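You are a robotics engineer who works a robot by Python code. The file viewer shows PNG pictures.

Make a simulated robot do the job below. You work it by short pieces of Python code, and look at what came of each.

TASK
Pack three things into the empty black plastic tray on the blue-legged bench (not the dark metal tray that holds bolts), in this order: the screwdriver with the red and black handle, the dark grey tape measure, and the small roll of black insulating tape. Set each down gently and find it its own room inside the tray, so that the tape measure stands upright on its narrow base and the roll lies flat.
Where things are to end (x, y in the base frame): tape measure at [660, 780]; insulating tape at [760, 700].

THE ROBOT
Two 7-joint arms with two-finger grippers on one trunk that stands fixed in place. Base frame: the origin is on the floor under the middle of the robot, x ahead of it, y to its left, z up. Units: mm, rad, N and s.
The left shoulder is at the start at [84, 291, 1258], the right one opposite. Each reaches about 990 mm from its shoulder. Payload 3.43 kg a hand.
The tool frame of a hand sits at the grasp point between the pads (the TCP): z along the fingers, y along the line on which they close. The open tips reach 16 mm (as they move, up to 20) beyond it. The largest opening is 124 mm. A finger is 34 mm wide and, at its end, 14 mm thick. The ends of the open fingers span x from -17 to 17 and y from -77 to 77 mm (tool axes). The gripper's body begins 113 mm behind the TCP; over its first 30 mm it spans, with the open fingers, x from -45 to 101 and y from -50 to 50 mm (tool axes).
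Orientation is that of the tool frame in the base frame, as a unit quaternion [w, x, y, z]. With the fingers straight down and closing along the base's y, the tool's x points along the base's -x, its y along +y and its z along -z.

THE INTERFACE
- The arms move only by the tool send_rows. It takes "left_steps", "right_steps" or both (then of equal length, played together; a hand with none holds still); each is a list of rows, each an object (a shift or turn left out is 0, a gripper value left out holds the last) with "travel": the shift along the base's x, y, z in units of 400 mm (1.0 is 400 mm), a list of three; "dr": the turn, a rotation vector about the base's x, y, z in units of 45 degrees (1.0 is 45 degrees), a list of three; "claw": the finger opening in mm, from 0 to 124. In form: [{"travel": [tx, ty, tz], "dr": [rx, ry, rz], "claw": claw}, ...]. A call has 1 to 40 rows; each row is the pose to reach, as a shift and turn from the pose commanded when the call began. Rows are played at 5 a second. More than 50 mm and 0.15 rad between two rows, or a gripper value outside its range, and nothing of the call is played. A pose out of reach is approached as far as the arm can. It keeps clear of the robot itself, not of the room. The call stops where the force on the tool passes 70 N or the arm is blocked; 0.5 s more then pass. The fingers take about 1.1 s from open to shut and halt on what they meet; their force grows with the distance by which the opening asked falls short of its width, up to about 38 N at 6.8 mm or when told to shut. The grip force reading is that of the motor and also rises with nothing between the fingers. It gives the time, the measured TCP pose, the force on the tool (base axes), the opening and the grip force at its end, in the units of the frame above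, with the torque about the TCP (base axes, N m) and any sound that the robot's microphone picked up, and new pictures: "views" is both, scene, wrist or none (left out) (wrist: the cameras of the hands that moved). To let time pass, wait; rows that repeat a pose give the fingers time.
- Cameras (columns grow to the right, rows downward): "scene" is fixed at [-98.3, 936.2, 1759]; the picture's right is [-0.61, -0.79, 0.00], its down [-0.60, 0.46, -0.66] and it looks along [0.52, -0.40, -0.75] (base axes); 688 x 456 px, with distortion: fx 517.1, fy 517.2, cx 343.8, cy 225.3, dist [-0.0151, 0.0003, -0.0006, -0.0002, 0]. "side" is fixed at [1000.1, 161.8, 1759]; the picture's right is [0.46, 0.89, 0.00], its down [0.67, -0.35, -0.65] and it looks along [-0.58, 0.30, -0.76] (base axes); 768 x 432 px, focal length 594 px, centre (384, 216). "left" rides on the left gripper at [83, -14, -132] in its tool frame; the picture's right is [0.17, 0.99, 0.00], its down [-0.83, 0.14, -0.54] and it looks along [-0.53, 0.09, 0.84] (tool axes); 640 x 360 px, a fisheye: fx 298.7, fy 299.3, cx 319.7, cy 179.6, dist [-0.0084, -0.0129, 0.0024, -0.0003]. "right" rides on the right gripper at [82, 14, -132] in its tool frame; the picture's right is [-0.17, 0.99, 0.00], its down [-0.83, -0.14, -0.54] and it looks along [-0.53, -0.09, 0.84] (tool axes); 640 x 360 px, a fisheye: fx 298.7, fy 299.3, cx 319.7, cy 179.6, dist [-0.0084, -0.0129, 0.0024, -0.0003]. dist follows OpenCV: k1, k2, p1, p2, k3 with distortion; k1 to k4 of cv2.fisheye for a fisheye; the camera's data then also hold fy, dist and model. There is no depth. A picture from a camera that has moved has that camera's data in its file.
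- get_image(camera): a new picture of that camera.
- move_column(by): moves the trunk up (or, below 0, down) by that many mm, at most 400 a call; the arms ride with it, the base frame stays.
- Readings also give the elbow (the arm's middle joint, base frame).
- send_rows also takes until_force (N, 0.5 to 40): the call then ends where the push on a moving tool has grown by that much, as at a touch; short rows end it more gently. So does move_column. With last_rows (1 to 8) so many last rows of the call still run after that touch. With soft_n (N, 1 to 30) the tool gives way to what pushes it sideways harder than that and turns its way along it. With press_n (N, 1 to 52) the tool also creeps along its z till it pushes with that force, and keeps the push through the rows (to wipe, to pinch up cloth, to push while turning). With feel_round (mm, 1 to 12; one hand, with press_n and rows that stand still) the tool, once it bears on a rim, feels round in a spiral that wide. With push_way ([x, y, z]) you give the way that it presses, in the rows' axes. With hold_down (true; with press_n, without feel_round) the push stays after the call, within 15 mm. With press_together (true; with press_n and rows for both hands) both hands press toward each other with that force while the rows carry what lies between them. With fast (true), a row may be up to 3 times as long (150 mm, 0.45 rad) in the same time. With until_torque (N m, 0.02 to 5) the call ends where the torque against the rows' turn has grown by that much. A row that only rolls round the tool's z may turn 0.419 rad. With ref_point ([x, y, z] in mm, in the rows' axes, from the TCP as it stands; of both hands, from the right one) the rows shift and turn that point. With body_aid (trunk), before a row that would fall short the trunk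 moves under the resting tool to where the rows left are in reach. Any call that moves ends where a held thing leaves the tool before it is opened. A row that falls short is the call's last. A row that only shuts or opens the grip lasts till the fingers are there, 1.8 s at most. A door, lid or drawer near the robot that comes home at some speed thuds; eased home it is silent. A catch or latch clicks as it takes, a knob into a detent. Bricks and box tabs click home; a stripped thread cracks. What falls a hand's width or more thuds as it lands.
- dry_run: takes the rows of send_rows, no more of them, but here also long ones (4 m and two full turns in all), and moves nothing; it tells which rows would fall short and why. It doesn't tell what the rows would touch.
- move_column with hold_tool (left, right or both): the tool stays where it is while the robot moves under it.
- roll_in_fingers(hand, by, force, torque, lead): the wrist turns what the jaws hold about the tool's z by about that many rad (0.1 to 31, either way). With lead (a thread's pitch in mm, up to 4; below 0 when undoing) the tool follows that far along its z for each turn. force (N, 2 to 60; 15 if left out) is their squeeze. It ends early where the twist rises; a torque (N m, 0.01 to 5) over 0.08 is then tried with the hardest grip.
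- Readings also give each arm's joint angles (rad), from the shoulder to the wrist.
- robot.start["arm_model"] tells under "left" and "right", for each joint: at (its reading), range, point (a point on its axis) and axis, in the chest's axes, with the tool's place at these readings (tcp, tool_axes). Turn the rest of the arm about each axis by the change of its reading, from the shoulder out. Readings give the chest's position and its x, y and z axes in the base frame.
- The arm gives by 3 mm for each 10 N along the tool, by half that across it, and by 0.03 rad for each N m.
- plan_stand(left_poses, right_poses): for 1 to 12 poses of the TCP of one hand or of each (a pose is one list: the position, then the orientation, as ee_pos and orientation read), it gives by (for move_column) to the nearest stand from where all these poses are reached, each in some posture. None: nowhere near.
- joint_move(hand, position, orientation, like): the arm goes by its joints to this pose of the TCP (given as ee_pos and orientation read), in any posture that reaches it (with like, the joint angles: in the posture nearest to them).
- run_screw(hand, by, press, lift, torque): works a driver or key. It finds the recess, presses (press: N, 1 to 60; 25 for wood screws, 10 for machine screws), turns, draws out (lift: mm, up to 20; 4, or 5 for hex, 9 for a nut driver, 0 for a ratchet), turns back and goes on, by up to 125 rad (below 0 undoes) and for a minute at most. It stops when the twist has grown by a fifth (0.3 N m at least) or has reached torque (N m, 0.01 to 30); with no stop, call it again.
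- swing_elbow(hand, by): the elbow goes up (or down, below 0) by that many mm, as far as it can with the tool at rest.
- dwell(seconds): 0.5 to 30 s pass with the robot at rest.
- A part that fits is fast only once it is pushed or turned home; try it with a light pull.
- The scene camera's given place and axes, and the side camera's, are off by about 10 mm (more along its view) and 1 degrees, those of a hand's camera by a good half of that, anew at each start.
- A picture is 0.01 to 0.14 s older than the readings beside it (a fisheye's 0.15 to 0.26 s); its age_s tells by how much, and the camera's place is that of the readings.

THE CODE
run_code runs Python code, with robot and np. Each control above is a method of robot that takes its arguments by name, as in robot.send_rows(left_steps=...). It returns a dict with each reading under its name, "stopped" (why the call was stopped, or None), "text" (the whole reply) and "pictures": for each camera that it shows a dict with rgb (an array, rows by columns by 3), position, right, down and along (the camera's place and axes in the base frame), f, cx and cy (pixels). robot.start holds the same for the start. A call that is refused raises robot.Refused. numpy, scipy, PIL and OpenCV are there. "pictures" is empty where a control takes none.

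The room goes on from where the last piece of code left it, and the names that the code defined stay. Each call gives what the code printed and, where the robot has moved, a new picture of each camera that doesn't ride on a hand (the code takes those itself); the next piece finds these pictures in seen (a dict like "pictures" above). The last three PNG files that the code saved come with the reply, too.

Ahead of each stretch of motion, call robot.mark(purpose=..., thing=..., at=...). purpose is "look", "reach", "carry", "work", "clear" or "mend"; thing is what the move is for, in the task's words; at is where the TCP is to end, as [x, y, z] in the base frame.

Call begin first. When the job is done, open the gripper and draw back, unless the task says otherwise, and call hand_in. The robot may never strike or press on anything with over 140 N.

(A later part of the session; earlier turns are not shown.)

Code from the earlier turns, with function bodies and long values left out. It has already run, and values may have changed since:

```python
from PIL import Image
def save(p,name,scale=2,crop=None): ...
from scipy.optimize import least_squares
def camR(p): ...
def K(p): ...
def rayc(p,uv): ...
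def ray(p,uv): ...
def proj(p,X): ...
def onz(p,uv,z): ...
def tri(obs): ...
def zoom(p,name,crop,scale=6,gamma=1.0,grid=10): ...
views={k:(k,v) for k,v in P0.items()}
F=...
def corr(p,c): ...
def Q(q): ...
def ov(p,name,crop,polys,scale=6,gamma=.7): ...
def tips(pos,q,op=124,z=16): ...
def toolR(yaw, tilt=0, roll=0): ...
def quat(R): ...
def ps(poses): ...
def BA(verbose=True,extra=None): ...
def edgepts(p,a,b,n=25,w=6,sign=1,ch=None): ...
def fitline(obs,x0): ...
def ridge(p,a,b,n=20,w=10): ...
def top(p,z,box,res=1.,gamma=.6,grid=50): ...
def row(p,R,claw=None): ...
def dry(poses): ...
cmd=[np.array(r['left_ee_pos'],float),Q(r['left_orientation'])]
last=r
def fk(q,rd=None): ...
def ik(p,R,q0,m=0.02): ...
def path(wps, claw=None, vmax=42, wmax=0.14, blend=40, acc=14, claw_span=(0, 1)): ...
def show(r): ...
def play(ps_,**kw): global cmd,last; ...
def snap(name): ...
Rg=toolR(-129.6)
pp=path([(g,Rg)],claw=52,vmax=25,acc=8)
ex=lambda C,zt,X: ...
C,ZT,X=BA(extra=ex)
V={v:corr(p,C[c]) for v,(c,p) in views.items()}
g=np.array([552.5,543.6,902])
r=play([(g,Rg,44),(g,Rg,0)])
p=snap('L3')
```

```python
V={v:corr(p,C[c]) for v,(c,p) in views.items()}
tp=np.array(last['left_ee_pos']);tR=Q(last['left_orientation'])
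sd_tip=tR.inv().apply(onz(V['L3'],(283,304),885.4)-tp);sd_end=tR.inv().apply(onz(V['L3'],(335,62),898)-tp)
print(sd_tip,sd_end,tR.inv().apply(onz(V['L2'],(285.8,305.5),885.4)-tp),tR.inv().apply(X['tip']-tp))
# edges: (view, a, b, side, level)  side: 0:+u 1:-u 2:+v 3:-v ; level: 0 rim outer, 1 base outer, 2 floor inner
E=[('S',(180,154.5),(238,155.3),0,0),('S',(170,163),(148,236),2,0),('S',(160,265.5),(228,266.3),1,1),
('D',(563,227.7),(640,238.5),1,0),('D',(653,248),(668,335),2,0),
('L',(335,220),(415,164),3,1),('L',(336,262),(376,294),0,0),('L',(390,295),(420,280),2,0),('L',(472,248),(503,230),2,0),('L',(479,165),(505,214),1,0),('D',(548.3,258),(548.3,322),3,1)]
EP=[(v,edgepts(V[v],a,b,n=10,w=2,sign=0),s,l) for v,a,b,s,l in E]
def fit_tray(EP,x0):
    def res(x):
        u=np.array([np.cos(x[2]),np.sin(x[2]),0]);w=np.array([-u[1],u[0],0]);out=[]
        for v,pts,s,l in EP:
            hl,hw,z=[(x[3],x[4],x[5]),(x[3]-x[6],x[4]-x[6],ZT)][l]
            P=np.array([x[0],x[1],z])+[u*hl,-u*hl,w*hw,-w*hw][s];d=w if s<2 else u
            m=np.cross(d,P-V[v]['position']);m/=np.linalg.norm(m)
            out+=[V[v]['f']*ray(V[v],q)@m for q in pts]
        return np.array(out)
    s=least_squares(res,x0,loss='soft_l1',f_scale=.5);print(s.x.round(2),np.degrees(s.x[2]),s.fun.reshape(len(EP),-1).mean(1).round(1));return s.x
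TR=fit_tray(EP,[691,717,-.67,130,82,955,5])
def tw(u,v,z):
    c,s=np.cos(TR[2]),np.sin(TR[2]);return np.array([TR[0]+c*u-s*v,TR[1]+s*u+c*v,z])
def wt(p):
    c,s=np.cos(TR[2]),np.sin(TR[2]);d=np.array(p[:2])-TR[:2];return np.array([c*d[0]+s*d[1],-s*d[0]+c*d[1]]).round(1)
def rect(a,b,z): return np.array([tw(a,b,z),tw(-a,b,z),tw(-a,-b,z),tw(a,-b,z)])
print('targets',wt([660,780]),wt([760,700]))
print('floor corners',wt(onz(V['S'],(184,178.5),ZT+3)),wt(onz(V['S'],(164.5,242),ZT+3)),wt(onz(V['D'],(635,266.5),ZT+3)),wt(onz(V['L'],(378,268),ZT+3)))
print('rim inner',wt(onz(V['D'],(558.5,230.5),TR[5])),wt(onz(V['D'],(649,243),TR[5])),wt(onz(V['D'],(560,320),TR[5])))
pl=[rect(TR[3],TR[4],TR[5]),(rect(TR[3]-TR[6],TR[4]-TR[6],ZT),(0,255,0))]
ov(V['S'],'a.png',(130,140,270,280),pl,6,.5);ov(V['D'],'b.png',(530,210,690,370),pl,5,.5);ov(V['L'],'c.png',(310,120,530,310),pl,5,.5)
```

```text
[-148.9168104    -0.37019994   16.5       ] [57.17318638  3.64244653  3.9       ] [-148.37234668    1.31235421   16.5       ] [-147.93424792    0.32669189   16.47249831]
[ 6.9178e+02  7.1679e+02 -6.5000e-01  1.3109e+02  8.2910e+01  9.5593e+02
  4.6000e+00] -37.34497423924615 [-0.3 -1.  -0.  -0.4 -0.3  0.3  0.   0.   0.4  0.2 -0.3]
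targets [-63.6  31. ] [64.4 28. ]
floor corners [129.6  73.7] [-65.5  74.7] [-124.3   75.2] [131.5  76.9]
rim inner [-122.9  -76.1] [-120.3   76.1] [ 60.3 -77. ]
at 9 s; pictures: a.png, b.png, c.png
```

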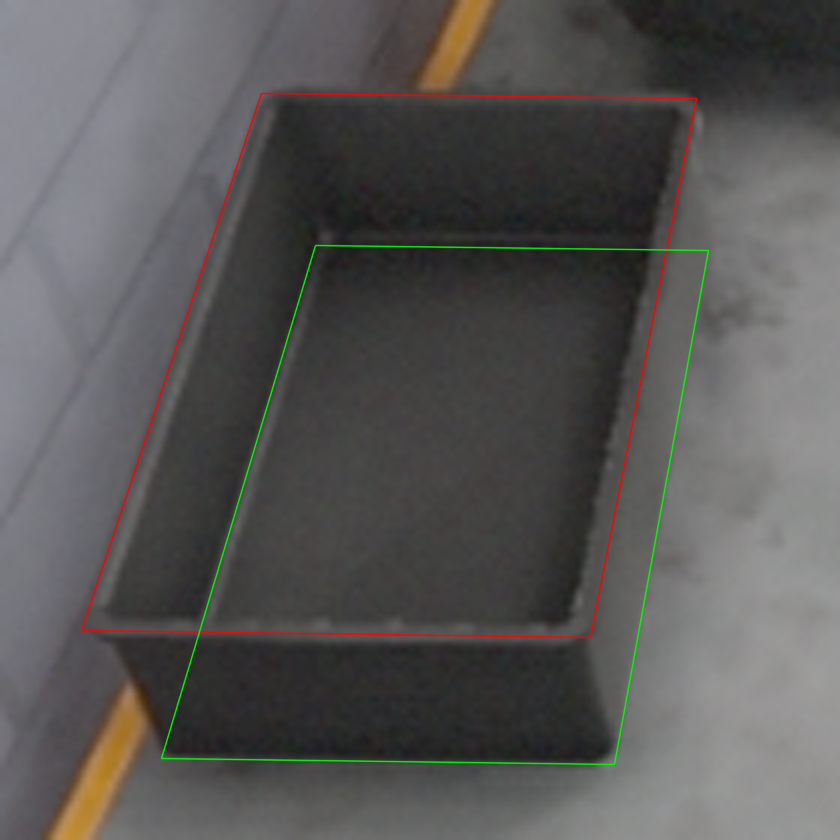

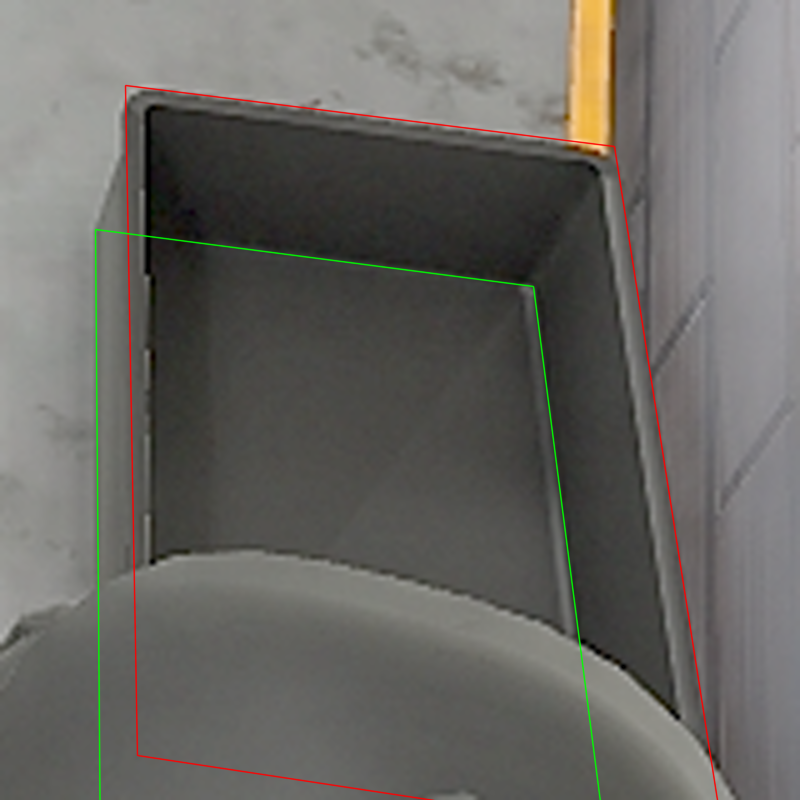

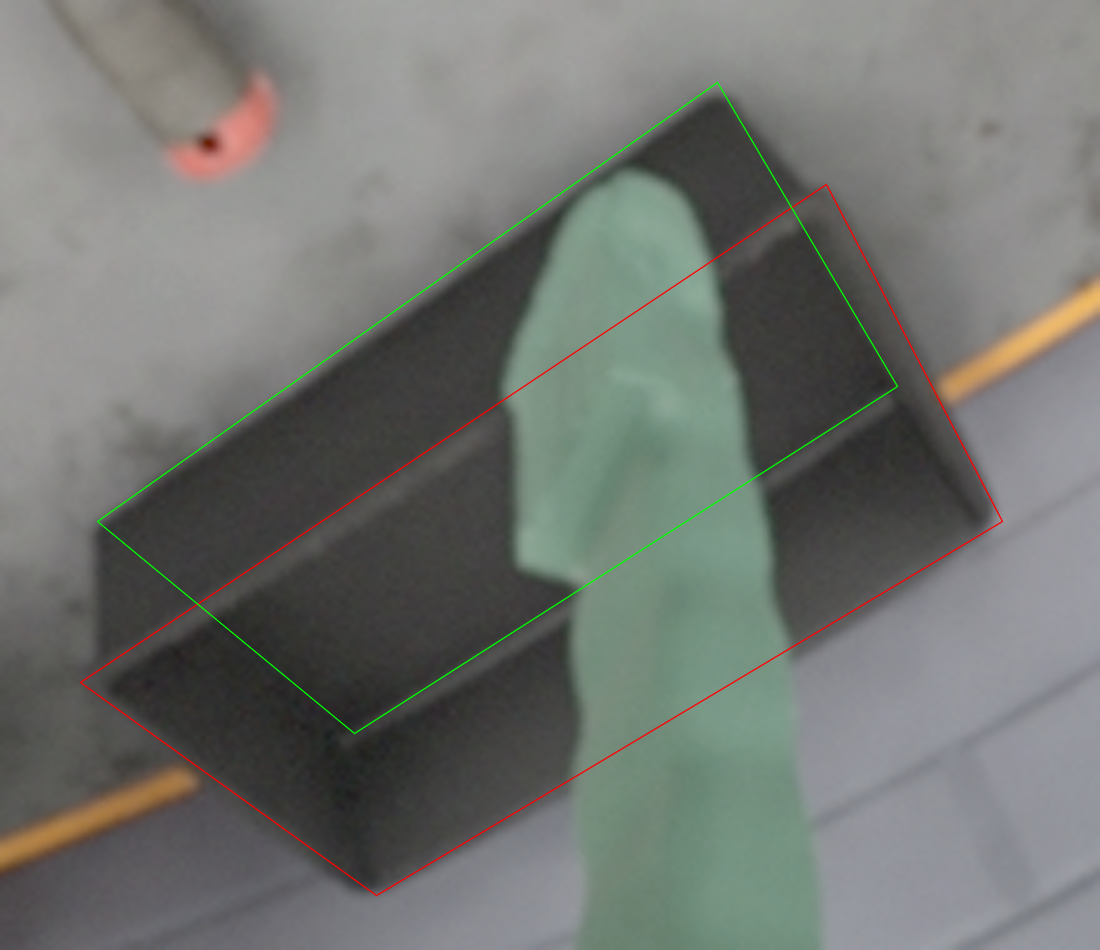

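```python
def ontool(p,uv,x,tp,tR):
    o=tR.inv().apply(p['position']-tp);d=tR.inv().apply(ray(p,uv));return (o+d*(x-o[0])/d[0]).round(1)
for uv in [(510,270),(480,305),(420,375),(370,440),(300,530),(240,598),(225,635),(735,290),(760,330),(810,390),(860,470),(900,570),(940,640),(965,700)]:
    print(uv,ontool(V['L3'],(uv[0]/2,uv[1]/2),12,tp,tR),ontool(V['L3'],(uv[0]/2,uv[1]/2),16,tp,tR))
zoom(seen['side'],'a.png',(455,108,515,168),14,.6,5)
zoom(seen['scene'],'b.png',(255,362,315,422),14,.6,5)
```

```text
(510, 270) [ 12.  -29.9   9.2] [ 16.  -28.5   1. ]
(480, 305) [ 12.  -32.9 -11.4] [ 16.  -31.4 -18.4]
(420, 375) [ 12.  -37.9 -41.5] [ 16.  -36.  -46.7]
(370, 440) [ 12.  -40.7 -61.6] [ 16.  -38.7 -65.6]
(300, 530) [ 12.  -44.5 -83.1] [ 16.  -42.3 -85.9]
(240, 598) [ 12.  -48.5 -97.2] [ 16.  -46.  -99.2]
(225, 635) [  12.   -48.2 -103.4] [  16.   -45.7 -105. ]
(735, 290) [12.  31.9 19.2] [16.  29.6 10.4]
(760, 330) [12.  35.6 -2.1] [16.  33.1 -9.7]
(810, 390) [ 12.   43.4 -26.2] [ 16.   40.5 -32.3]
(860, 470) [ 12.   48.2 -51.6] [ 16.   45.1 -56.2]
(900, 570) [ 12.   49.  -76.2] [ 16.   45.8 -79.4]
(940, 640) [ 12.   52.2 -90.5] [ 16.   48.8 -92.9]
(965, 700) [  12.    53.3 -101.7] [  16.    49.9 -103.4]
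at 9 s; pictures: a.png, b.png
```

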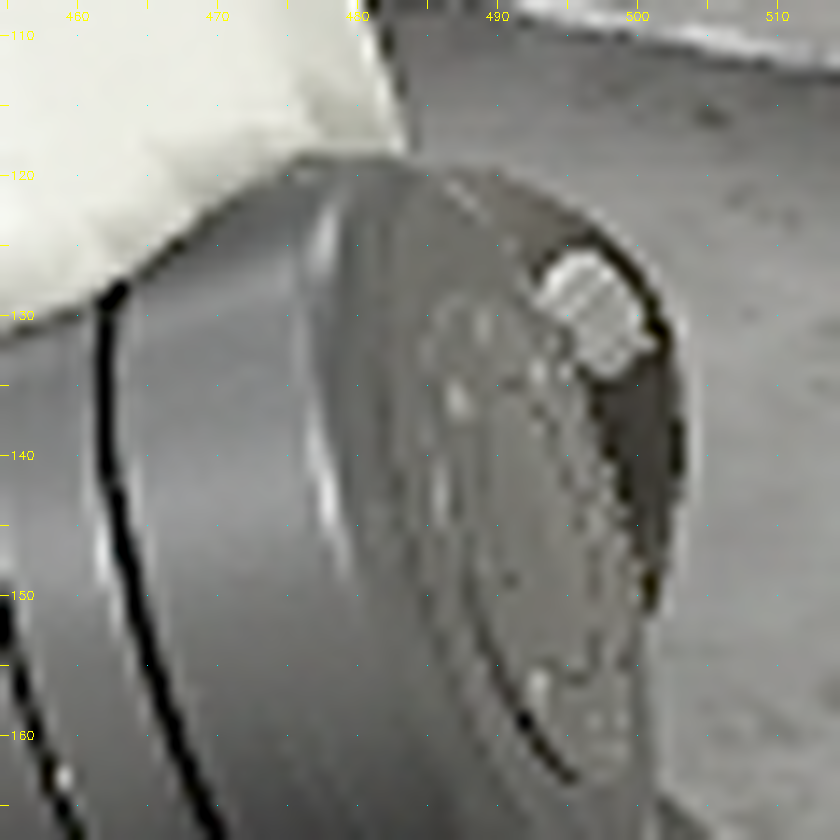

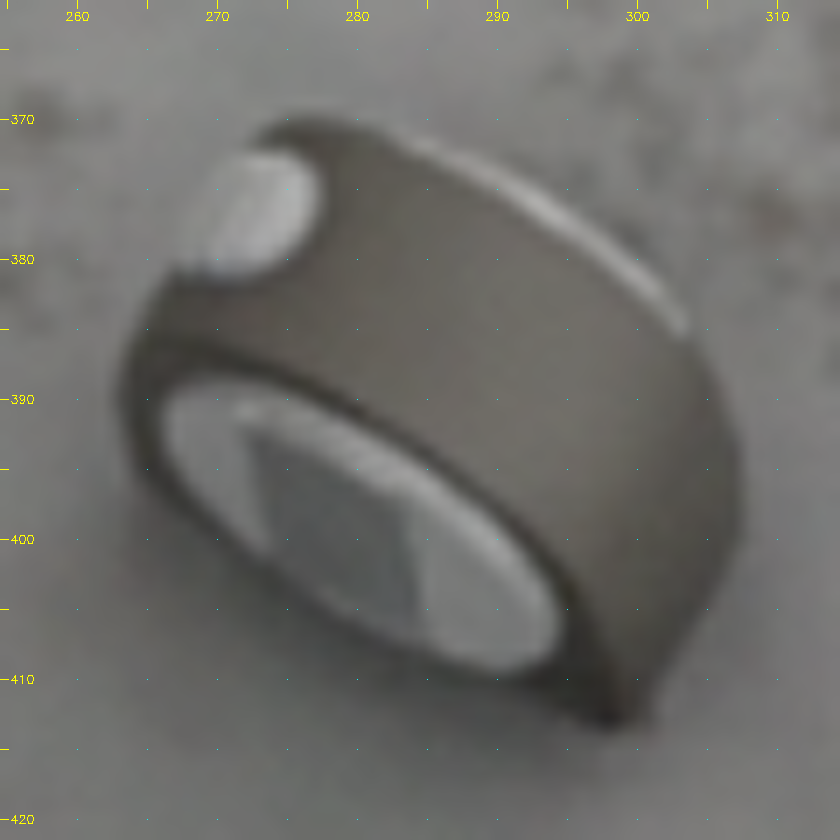

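```python
cmd[0]=cmd[0]+[0,1.0,0]
yawT=np.degrees(TR[2])
for ro in (0,-3,-5,-7):
    R=toolR(yawT,0,ro);pe=tw(-45,-31+ro*.9,905)
    print(ro,wt(pe-R.apply([0,0,100]))-wt(pe),ik(pe+[0,0,85],R,np.array([-.4,2.4,.3,.9,-.9,1,1.2]))[0].round(2),dry([([553,547,1000],Rg),(pe+[0,0,90],R),(pe,R)])[:140])
```

```text
0 [0. 0.] [-0.34  2.55 -0.05  0.72 -0.93  1.23  1.05] every row is in reach
-3 [0.  5.2] [-0.34  2.55 -0.14  0.73 -0.76  1.31  1.18] left hand would fall short: row 2 (row 2: joint 2 at its end (1 is at the shoulder); short by 19.0 mm and 0.14 rad; another posture of the a
-5 [0.  8.7] [-0.3   2.55 -0.44  0.78  0.31  1.38  2.07] left hand would fall short: row 2 (row 2: joint 2 at its end (1 is at the shoulder); short by 37.0 mm and 0.314 rad; another posture of the 
-7 [ 0.  12.2] [-0.32  2.55 -0.33  0.75 -0.08  1.44  1.75] left hand would fall short: row 2 (row 2: joint 2 at its end (1 is at the shoulder); short by 50.0 mm and 0.436 rad; another posture of the
at 9 s; pictures: scene, side
```

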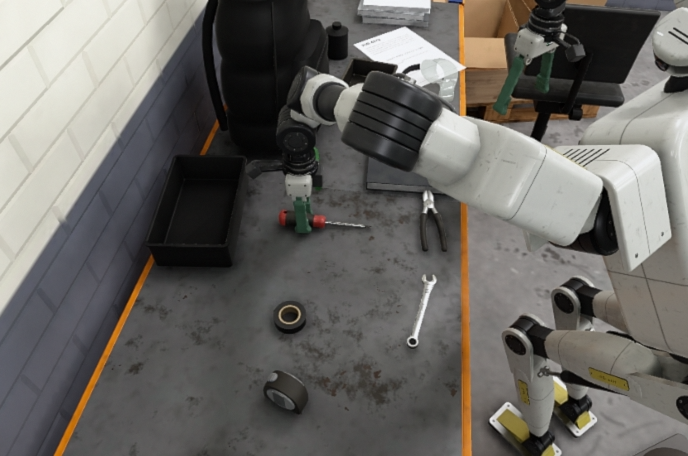

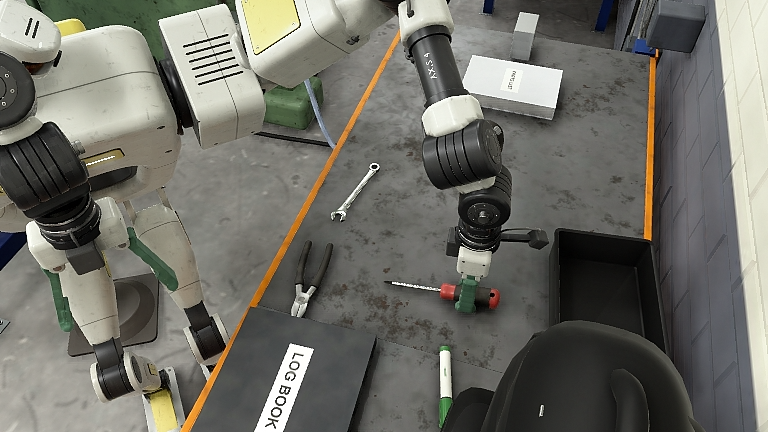

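```python
robot.mark(purpose='carry',thing='screwdriver with the red and black handle',at=tw(-46,-30,905).round().tolist())
pp=path([([556,552,1002],toolR(-122)),(tw(-46,-27,994),toolR(-35.5,0,2.5))],blend=50)
d=dry(pp);print(len(pp),d)
if d.startswith('every'):
    r=play(pp)
    p=snap('L4')
    ov(p,'a.png',(0,0,640,360),pl+[(rect(123,76,TR[5]),(0,255,255))],2,.6)
```

```text
16 every row is in reach
{'stopped': 'stopped in row 8 (left hand): the held thing left the tool; the commanded pose is now the measured one', 'time': 11.3, 'left_ee_pos': [586.7, 617.8, 997.5], 'left_contact_force': [0.6, -0.3, 0.3], 'left_torque': [-0.04, 0.02, -0.03], 'left_opening': 0.0, 'left_gripper_force': 35.4, 'left_joint angles': [0.031, 2.396, 0.241, 1.349, -1.162, 0.74, 0.314], 'left_elbow': [293.3, 547.9, 1354.7]}
  > left joints allow a turn about the tool's z of: [3.491, -2.793]
  > stopped in row 8 (left hand): the held thing left the tool; the commanded pose is now the measured one
  err [ -52.1 -105.4    3.5] [ -0.47   1.45 -54.09]
at 12 s; pictures: scene, side, a.png
```

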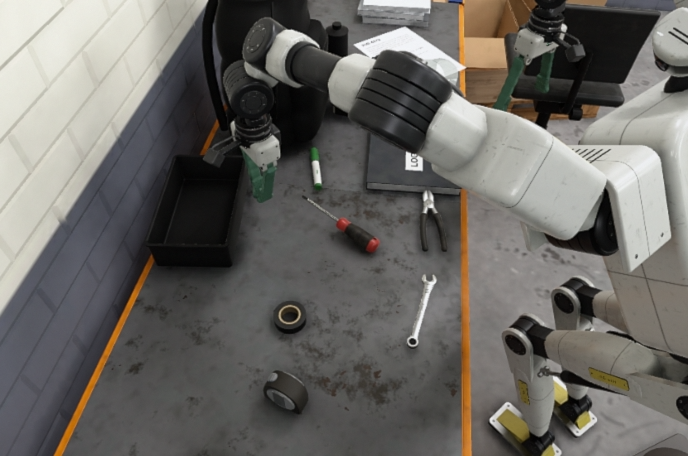

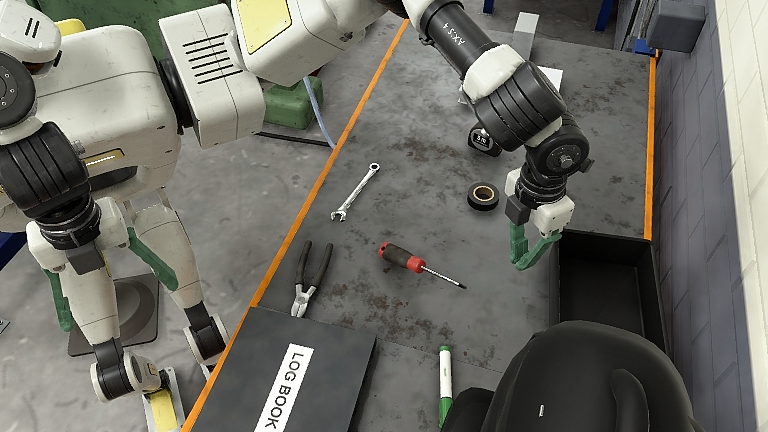

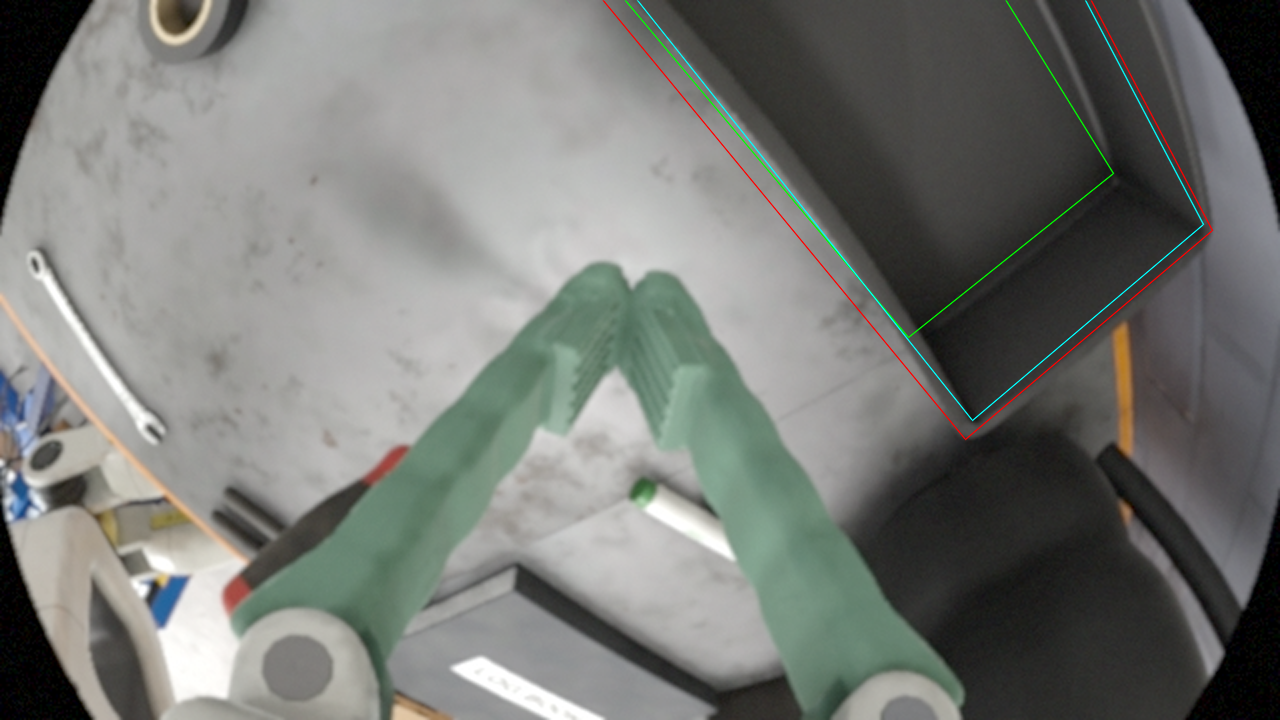

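```python
S1=corr(seen['scene'],C['S']);D1=corr(seen['side'],C['D'])
zoom(S1,'a.png',(280,140,460,270),7,.7);zoom(D1,'b.png',(350,110,530,300),6,.7)
rr=robot.get_image(camera='left');print(rr['text']);views['L5']=('L',rr['pictures']['left']);p=corr(rr['pictures']['left'],C['L'])
zoom(p,'c.png',(0,0,640,360),2,.6,20)
tp=np.array(last['left_ee_pos']);tR=Q(last['left_orientation'])
for uv in [(628,288),(577,350),(636,290),(676,370)]: print(ontool(p,(uv[0]/2,uv[1]/2),16,tp,tR))
# handle profile from the close picture
p2=V['L2'];e0=np.array([588.5,589.5]);ax=(X['tip'][:2]-e0);ax/=np.linalg.norm(ax);nn=np.array([-ax[1],ax[0]])
for uv in [(580,165),(580,205),(572,250),(565,300),(564,350),(567,395),(560,430),(563,458),(724,175),(714,220),(703,270),(690,315),(672,365),(651,410),(645,440),(638,465)]:
    q=onz(p2,(uv[0]/2,uv[1]/2),894)[:2]-e0;print(round(q@ax),round(q@nn,1),end=' | ')
```

```text
taken
[16.   0.2 -1.5]
[ 16.   -9.4 -32.8]
[16.   2.2 -1.9]
[ 16.   10.5 -34.6]
14 -15.4 | 24 -14.1 | 36 -14.5 | 51 -14.7 | 66 -13.4 | 81 -11.0 | 94 -11.9 | 105 -9.9 | 11 18.3 | 23 18.4 | 36 18.6 | 49 18.1 | 65 16.5 | 82 13.6 | 93 13.9 | 104 13.5 |
at 13 s; pictures: a.png, b.png, c.png
```

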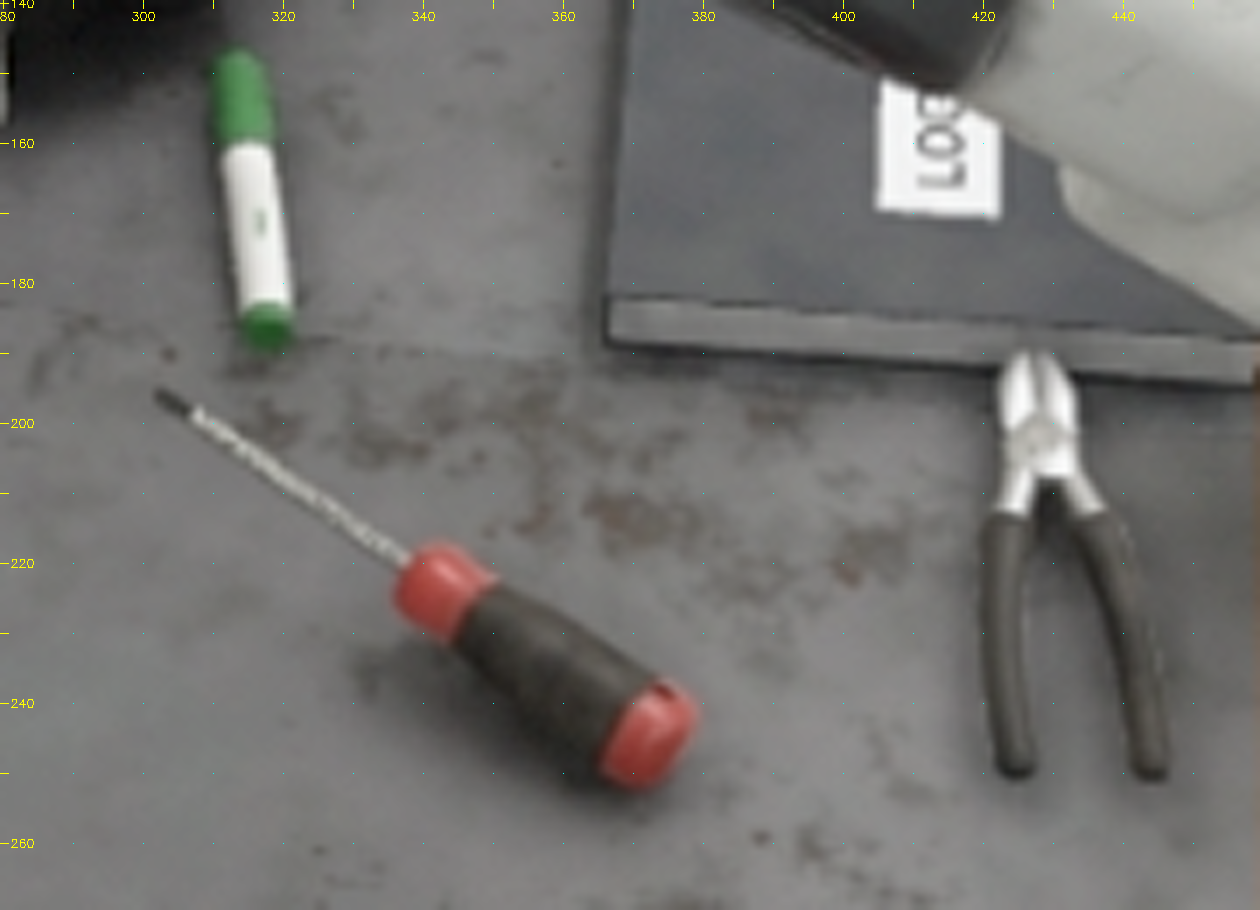

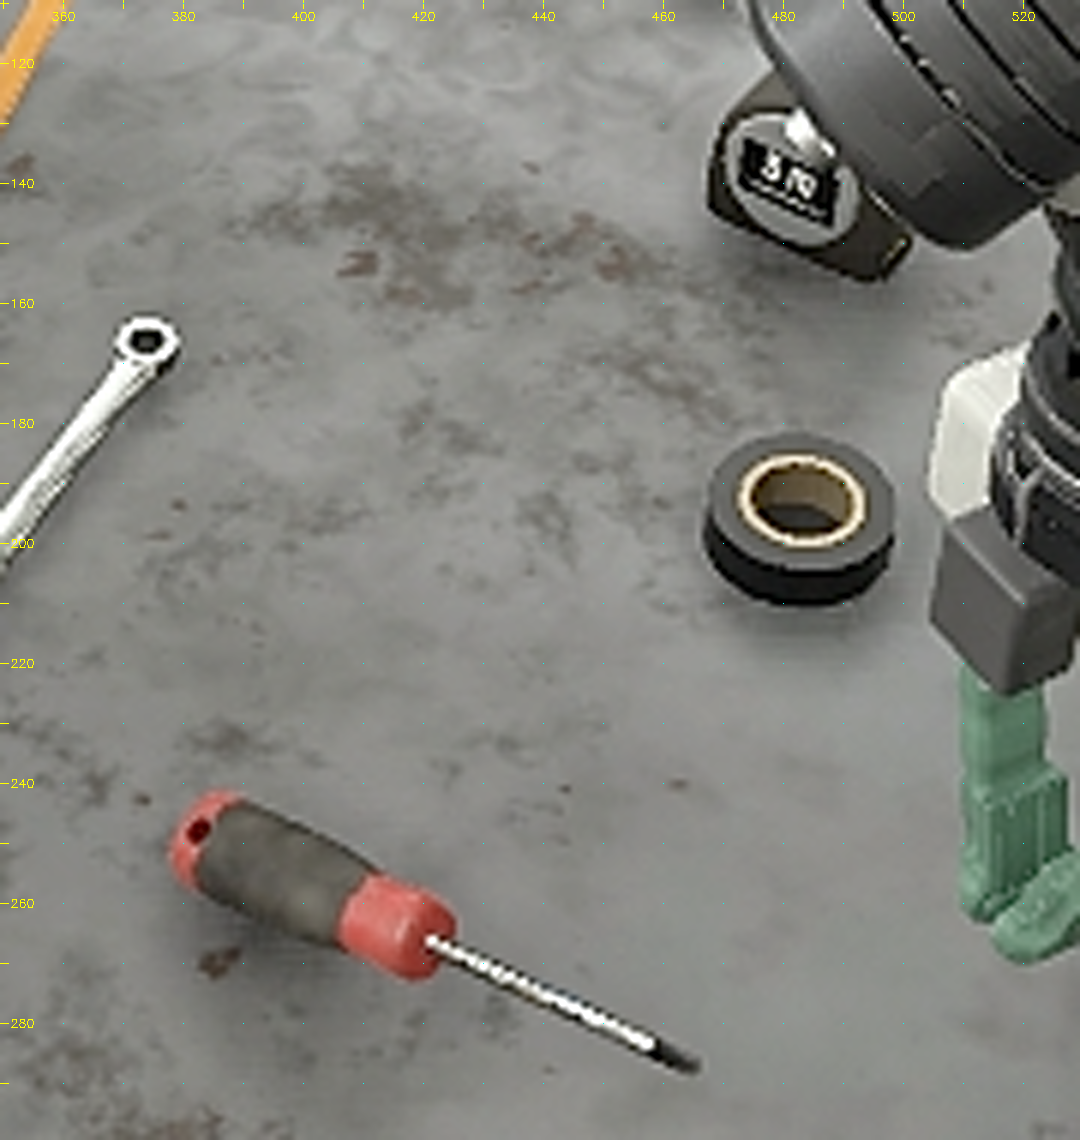

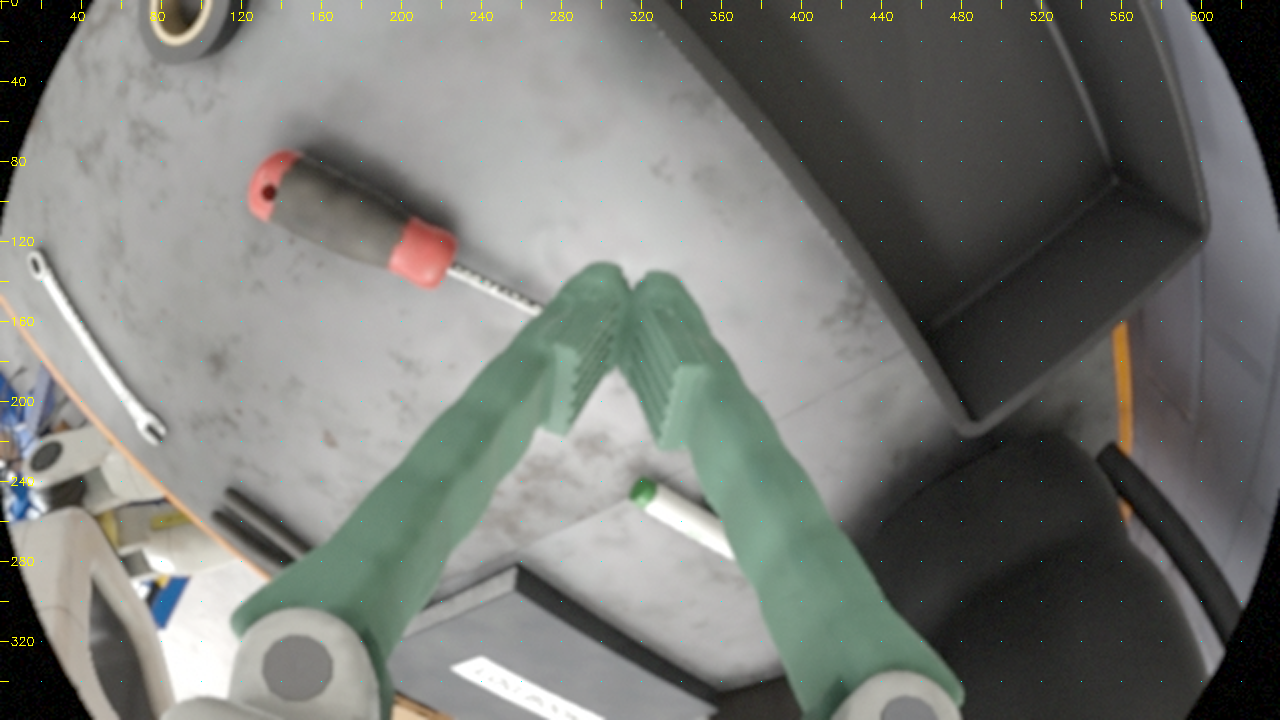

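```python
print('hole',tri([(S1,(374.5,238.5)),(D1,(382.7,247.8))]),'tip',tri([(S1,(301.5,195.5)),(D1,(466,287.5))]))
print('hole3',tri([(S1,(374.5,238.5)),(D1,(382.7,247.8)),(p,(134,95.5))]))
S2=corr(robot.get_image(camera='scene')['pictures']['scene'],C['S']);D2=corr(robot.get_image(camera='side')['pictures']['side'],C['D']);p6=snap('L6')
save(S2,'a.png');save(D2,'b.png');save(p6,'c.png')
```

```text
hole (array([407.9, 459.6, 909.2]), [array([ 1.2, -0.1]), array([1.4, 0.2])]) tip (array([571. , 530.7, 946.1]), [array([1.8, 0.1]), array([2.3, 0.1])])
hole3 (array([393.5, 508.1, 877. ]), [array([-13.3,  24.6]), array([20.8, -3.9]), array([-4.1, 77.6])])
at 13 s; pictures: a.png, b.png, c.png
```

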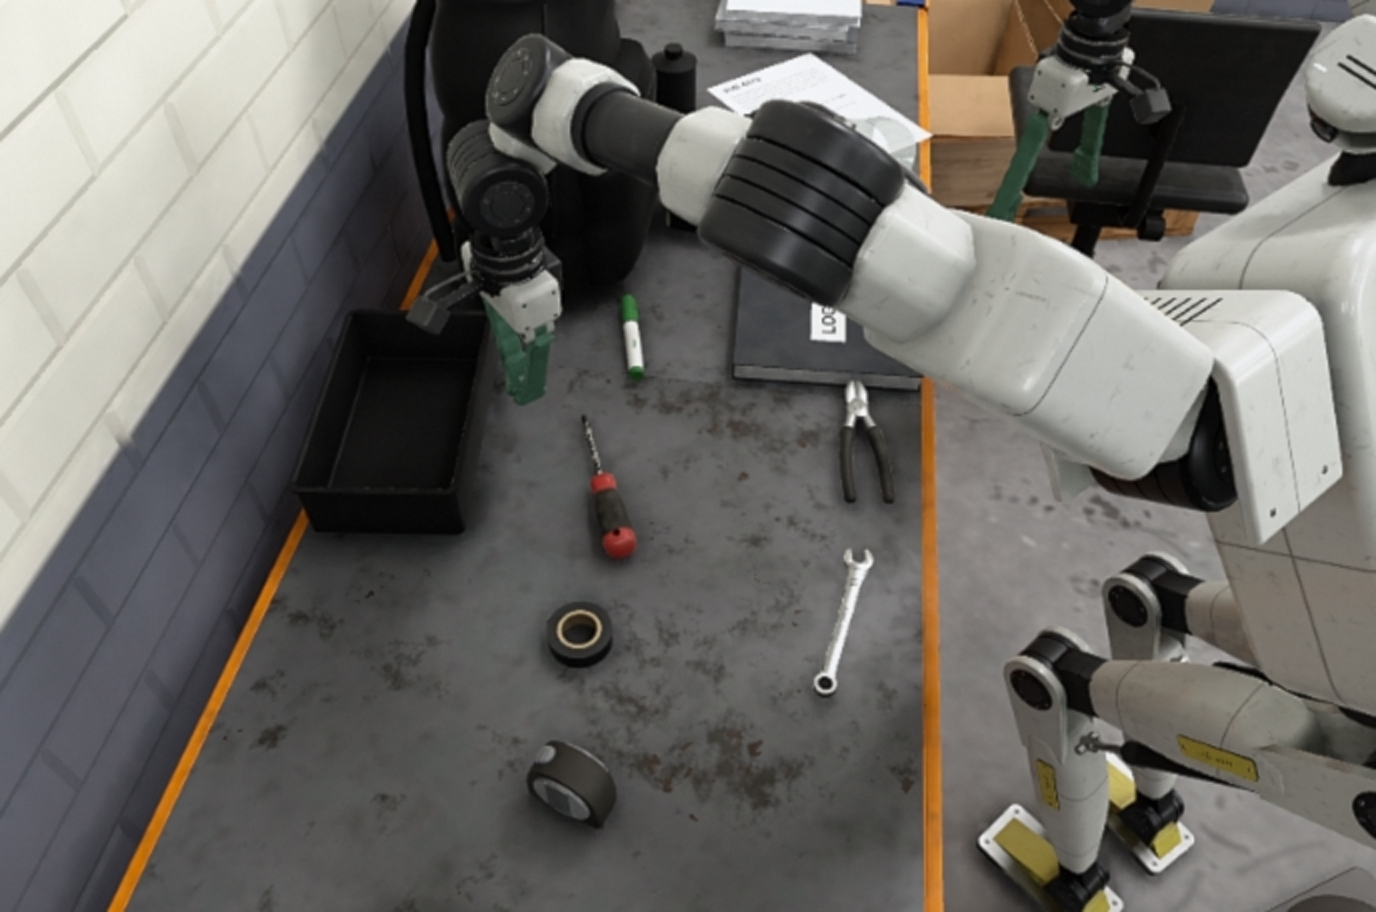

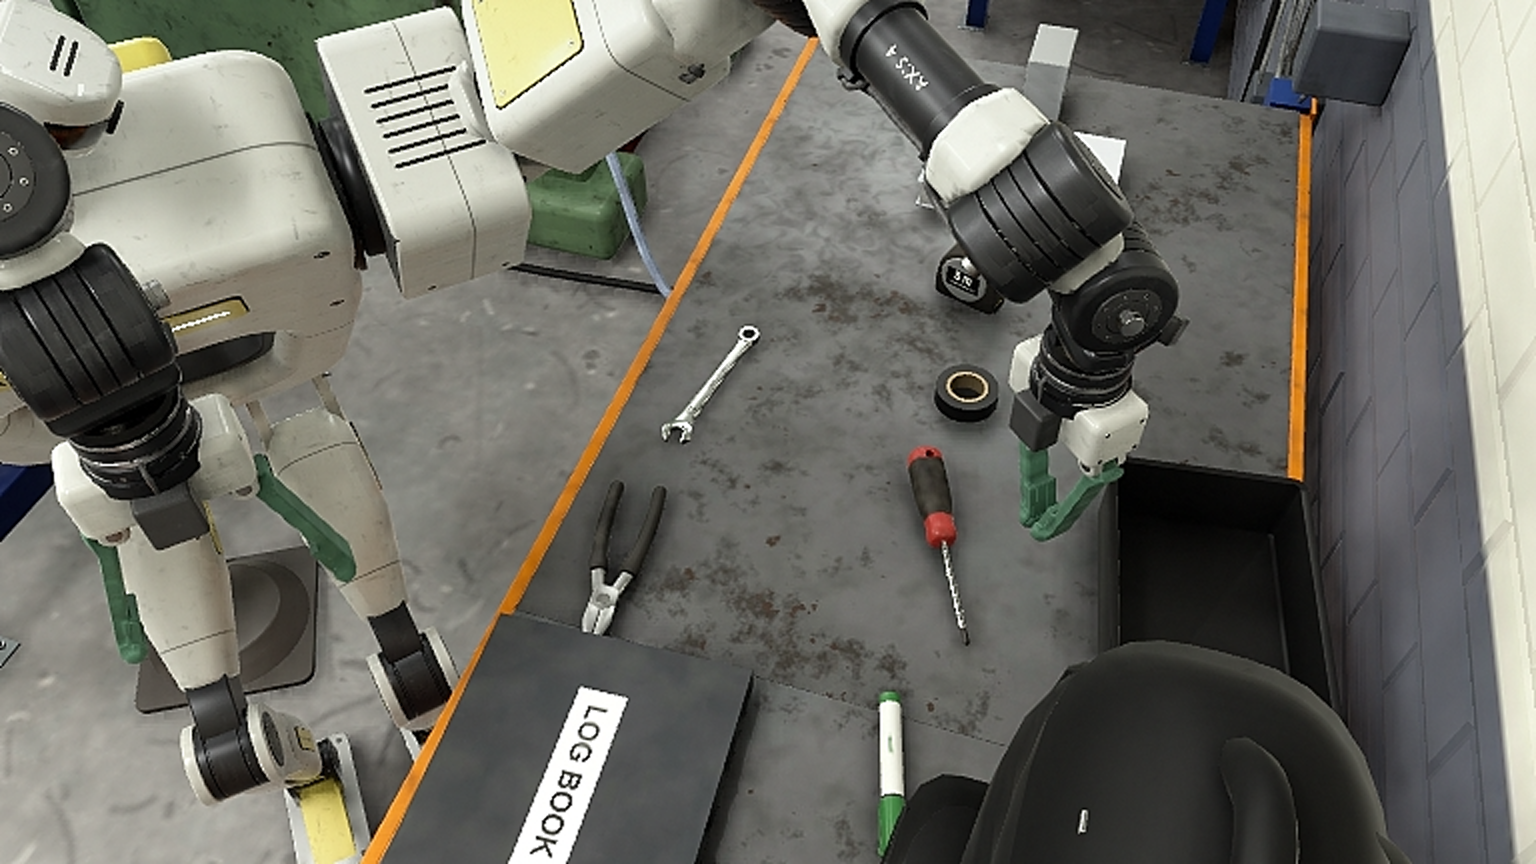

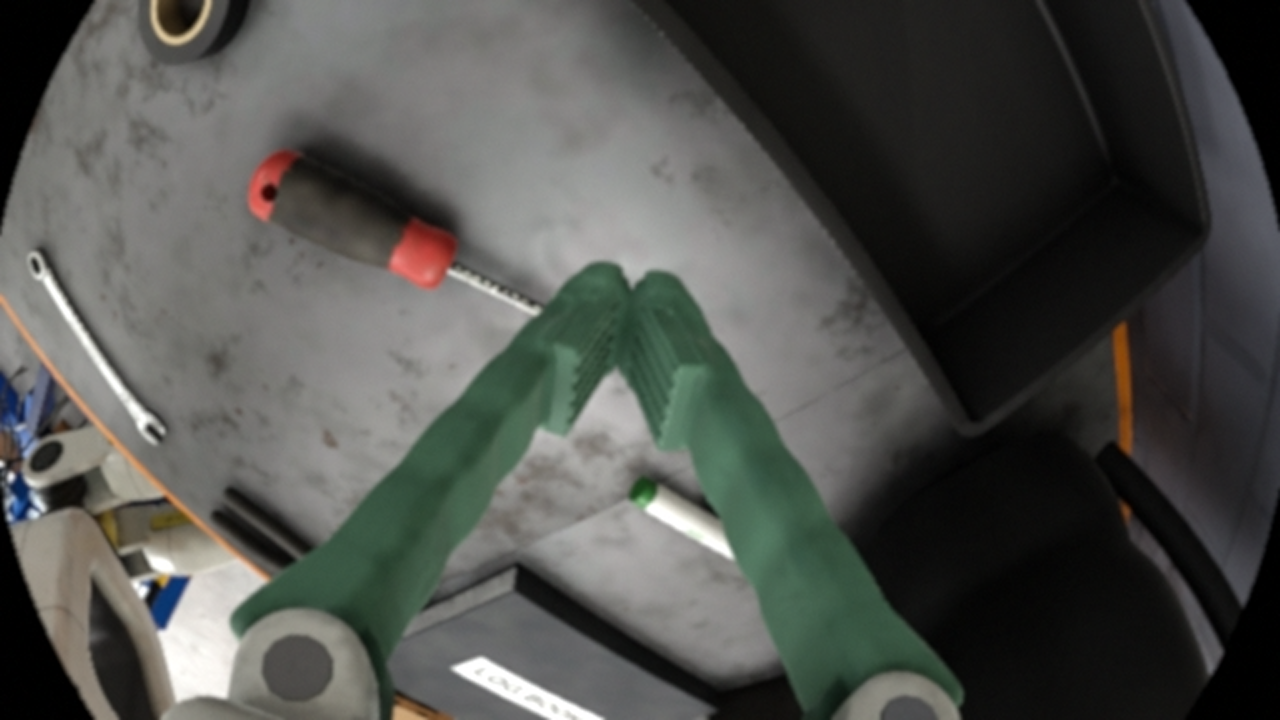

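```python
a=ov(S2,None,(280,200,330,290),[],10,.6);b=ov(D2,None,(445,215,495,330),[],8,.6)
Image.fromarray(np.hstack([a,b[:900]])).save('a.png')
a=ov(V['L2'],None,(220,50,410,250),[],4,.55);b=ov(V['L3'],None,(220,50,410,250),[],4,.55)
Image.fromarray(np.hstack([a,b])).save('b.png')
zoom(p6,'c.png',(110,60,370,240),5,.6)
```

```text
at 13 s; pictures: a.png, b.png, c.png
```

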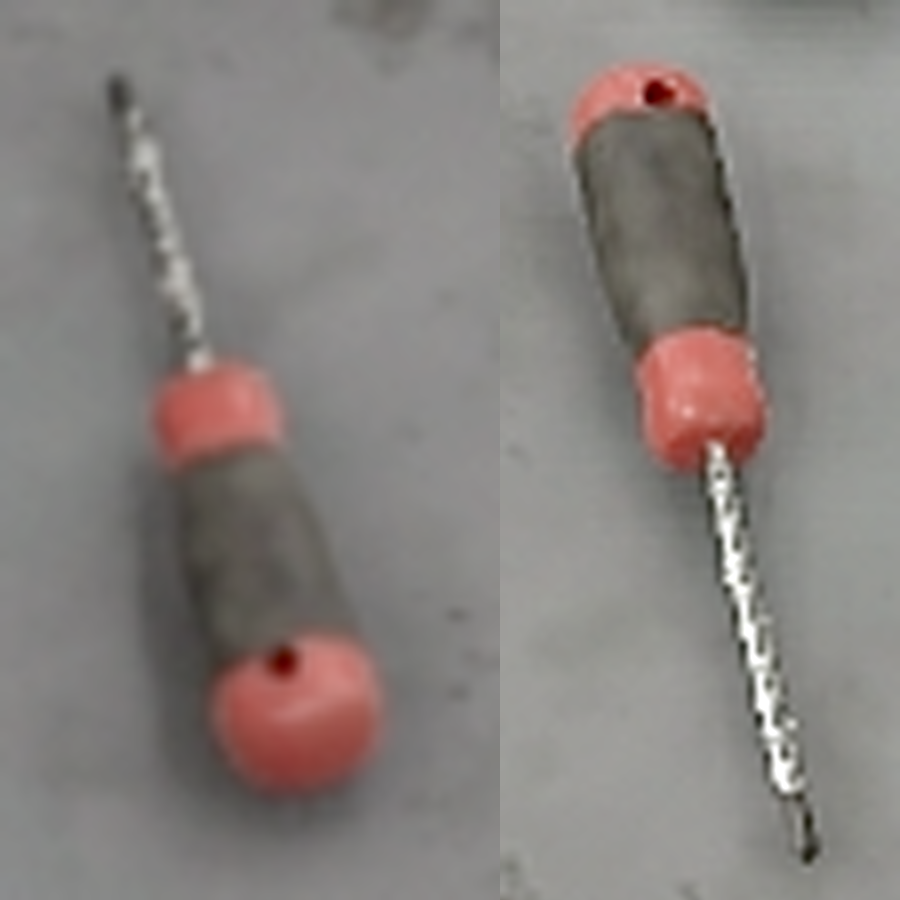

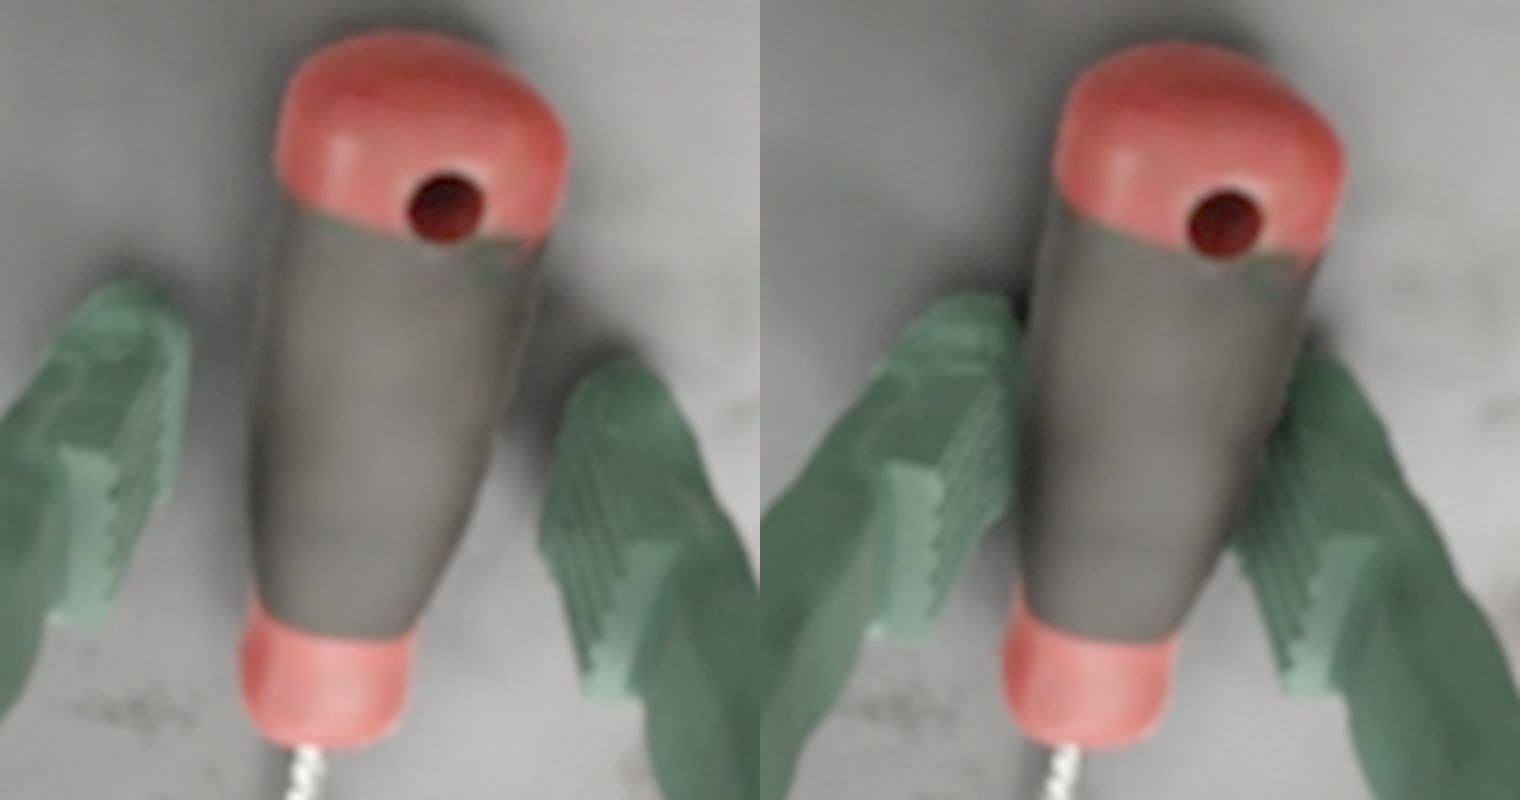

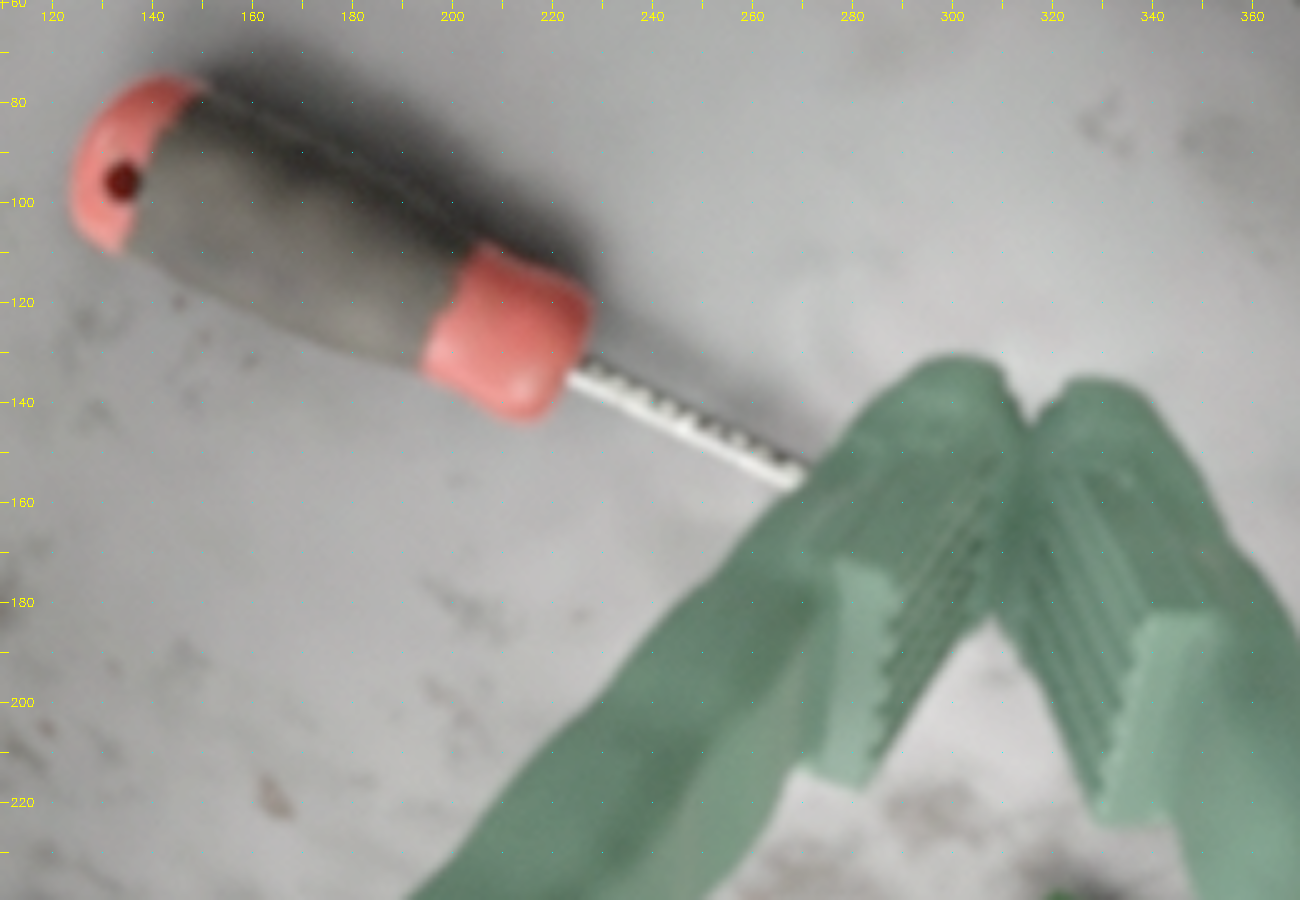

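```python
for n,uv in dict(rust=(164.3,219),ring=(17.5,132),logo=(346,267)).items():
    print(n,proj(p6,X[n]).round(1),uv)
hole=tri([(S2,(307.7,265.5)),(D2,(464.1,226.3)),(p6,(134,96))]);tip=tri([(S2,(291.1,207)),(D2,(483.3,322.3))]);ju=tri([(S2,(299.9,237.5)),(D2,(471.3,270)),(p6,(223,132.5))])
print(hole,tip,ju)
mid=tri([(S2,(305.5,255)),(D2,(465.3,243)),(p6,(172,106.5))]);print(mid)
ax=tip[0][:2]-mid[0][:2];ax/=np.linalg.norm(ax);az=np.degrees(np.arctan2(ax[1],ax[0]));print(az)
g=np.r_[tip[0][:2]-ax*149,900.6];print(g)
for y0,y1 in ((az,-36),(az-180,-216)):
    print(y0,dry([(g+[0,0,60],toolR(y0)),(g,toolR(y0)),(g+[0,0,90],toolR(y0)),(tw(-46,-27,988),toolR(y1,0,2.5 if y1>-100 else -2.5)),(tw(-46,-30,904),toolR(y1))]))
```

```text
rust [164.1 219.2] (164.3, 219)
ring [ 17.2 131.6] (17.5, 132)
logo [346.4 265.6] (346, 267)
(array([433.2, 614.5, 911.1]), [array([ 0.2, -0. ]), array([0.2, 0.1]), array([-0.2, -0.1])]) (array([608.9, 542.7, 884.5]), [array([-0.3, -0. ]), array([-0.3, -0. ])]) (array([514.1, 580.6, 894.2]), [array([0.1, 0.4]), array([ 0.4, -0.1]), array([0.2, 1.2])])
(array([463.9, 600.8, 900.5]), [array([-0.3,  0.6]), array([1.1, 1.1]), array([-2.8,  2.7])])
-21.835465461604745
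[470.58988932 598.11943056 900.6       ]
-21.835465461604745 every row is in reach
-201.83546546160474 every row is in reach
at 13 s; pictures: scene, side
```

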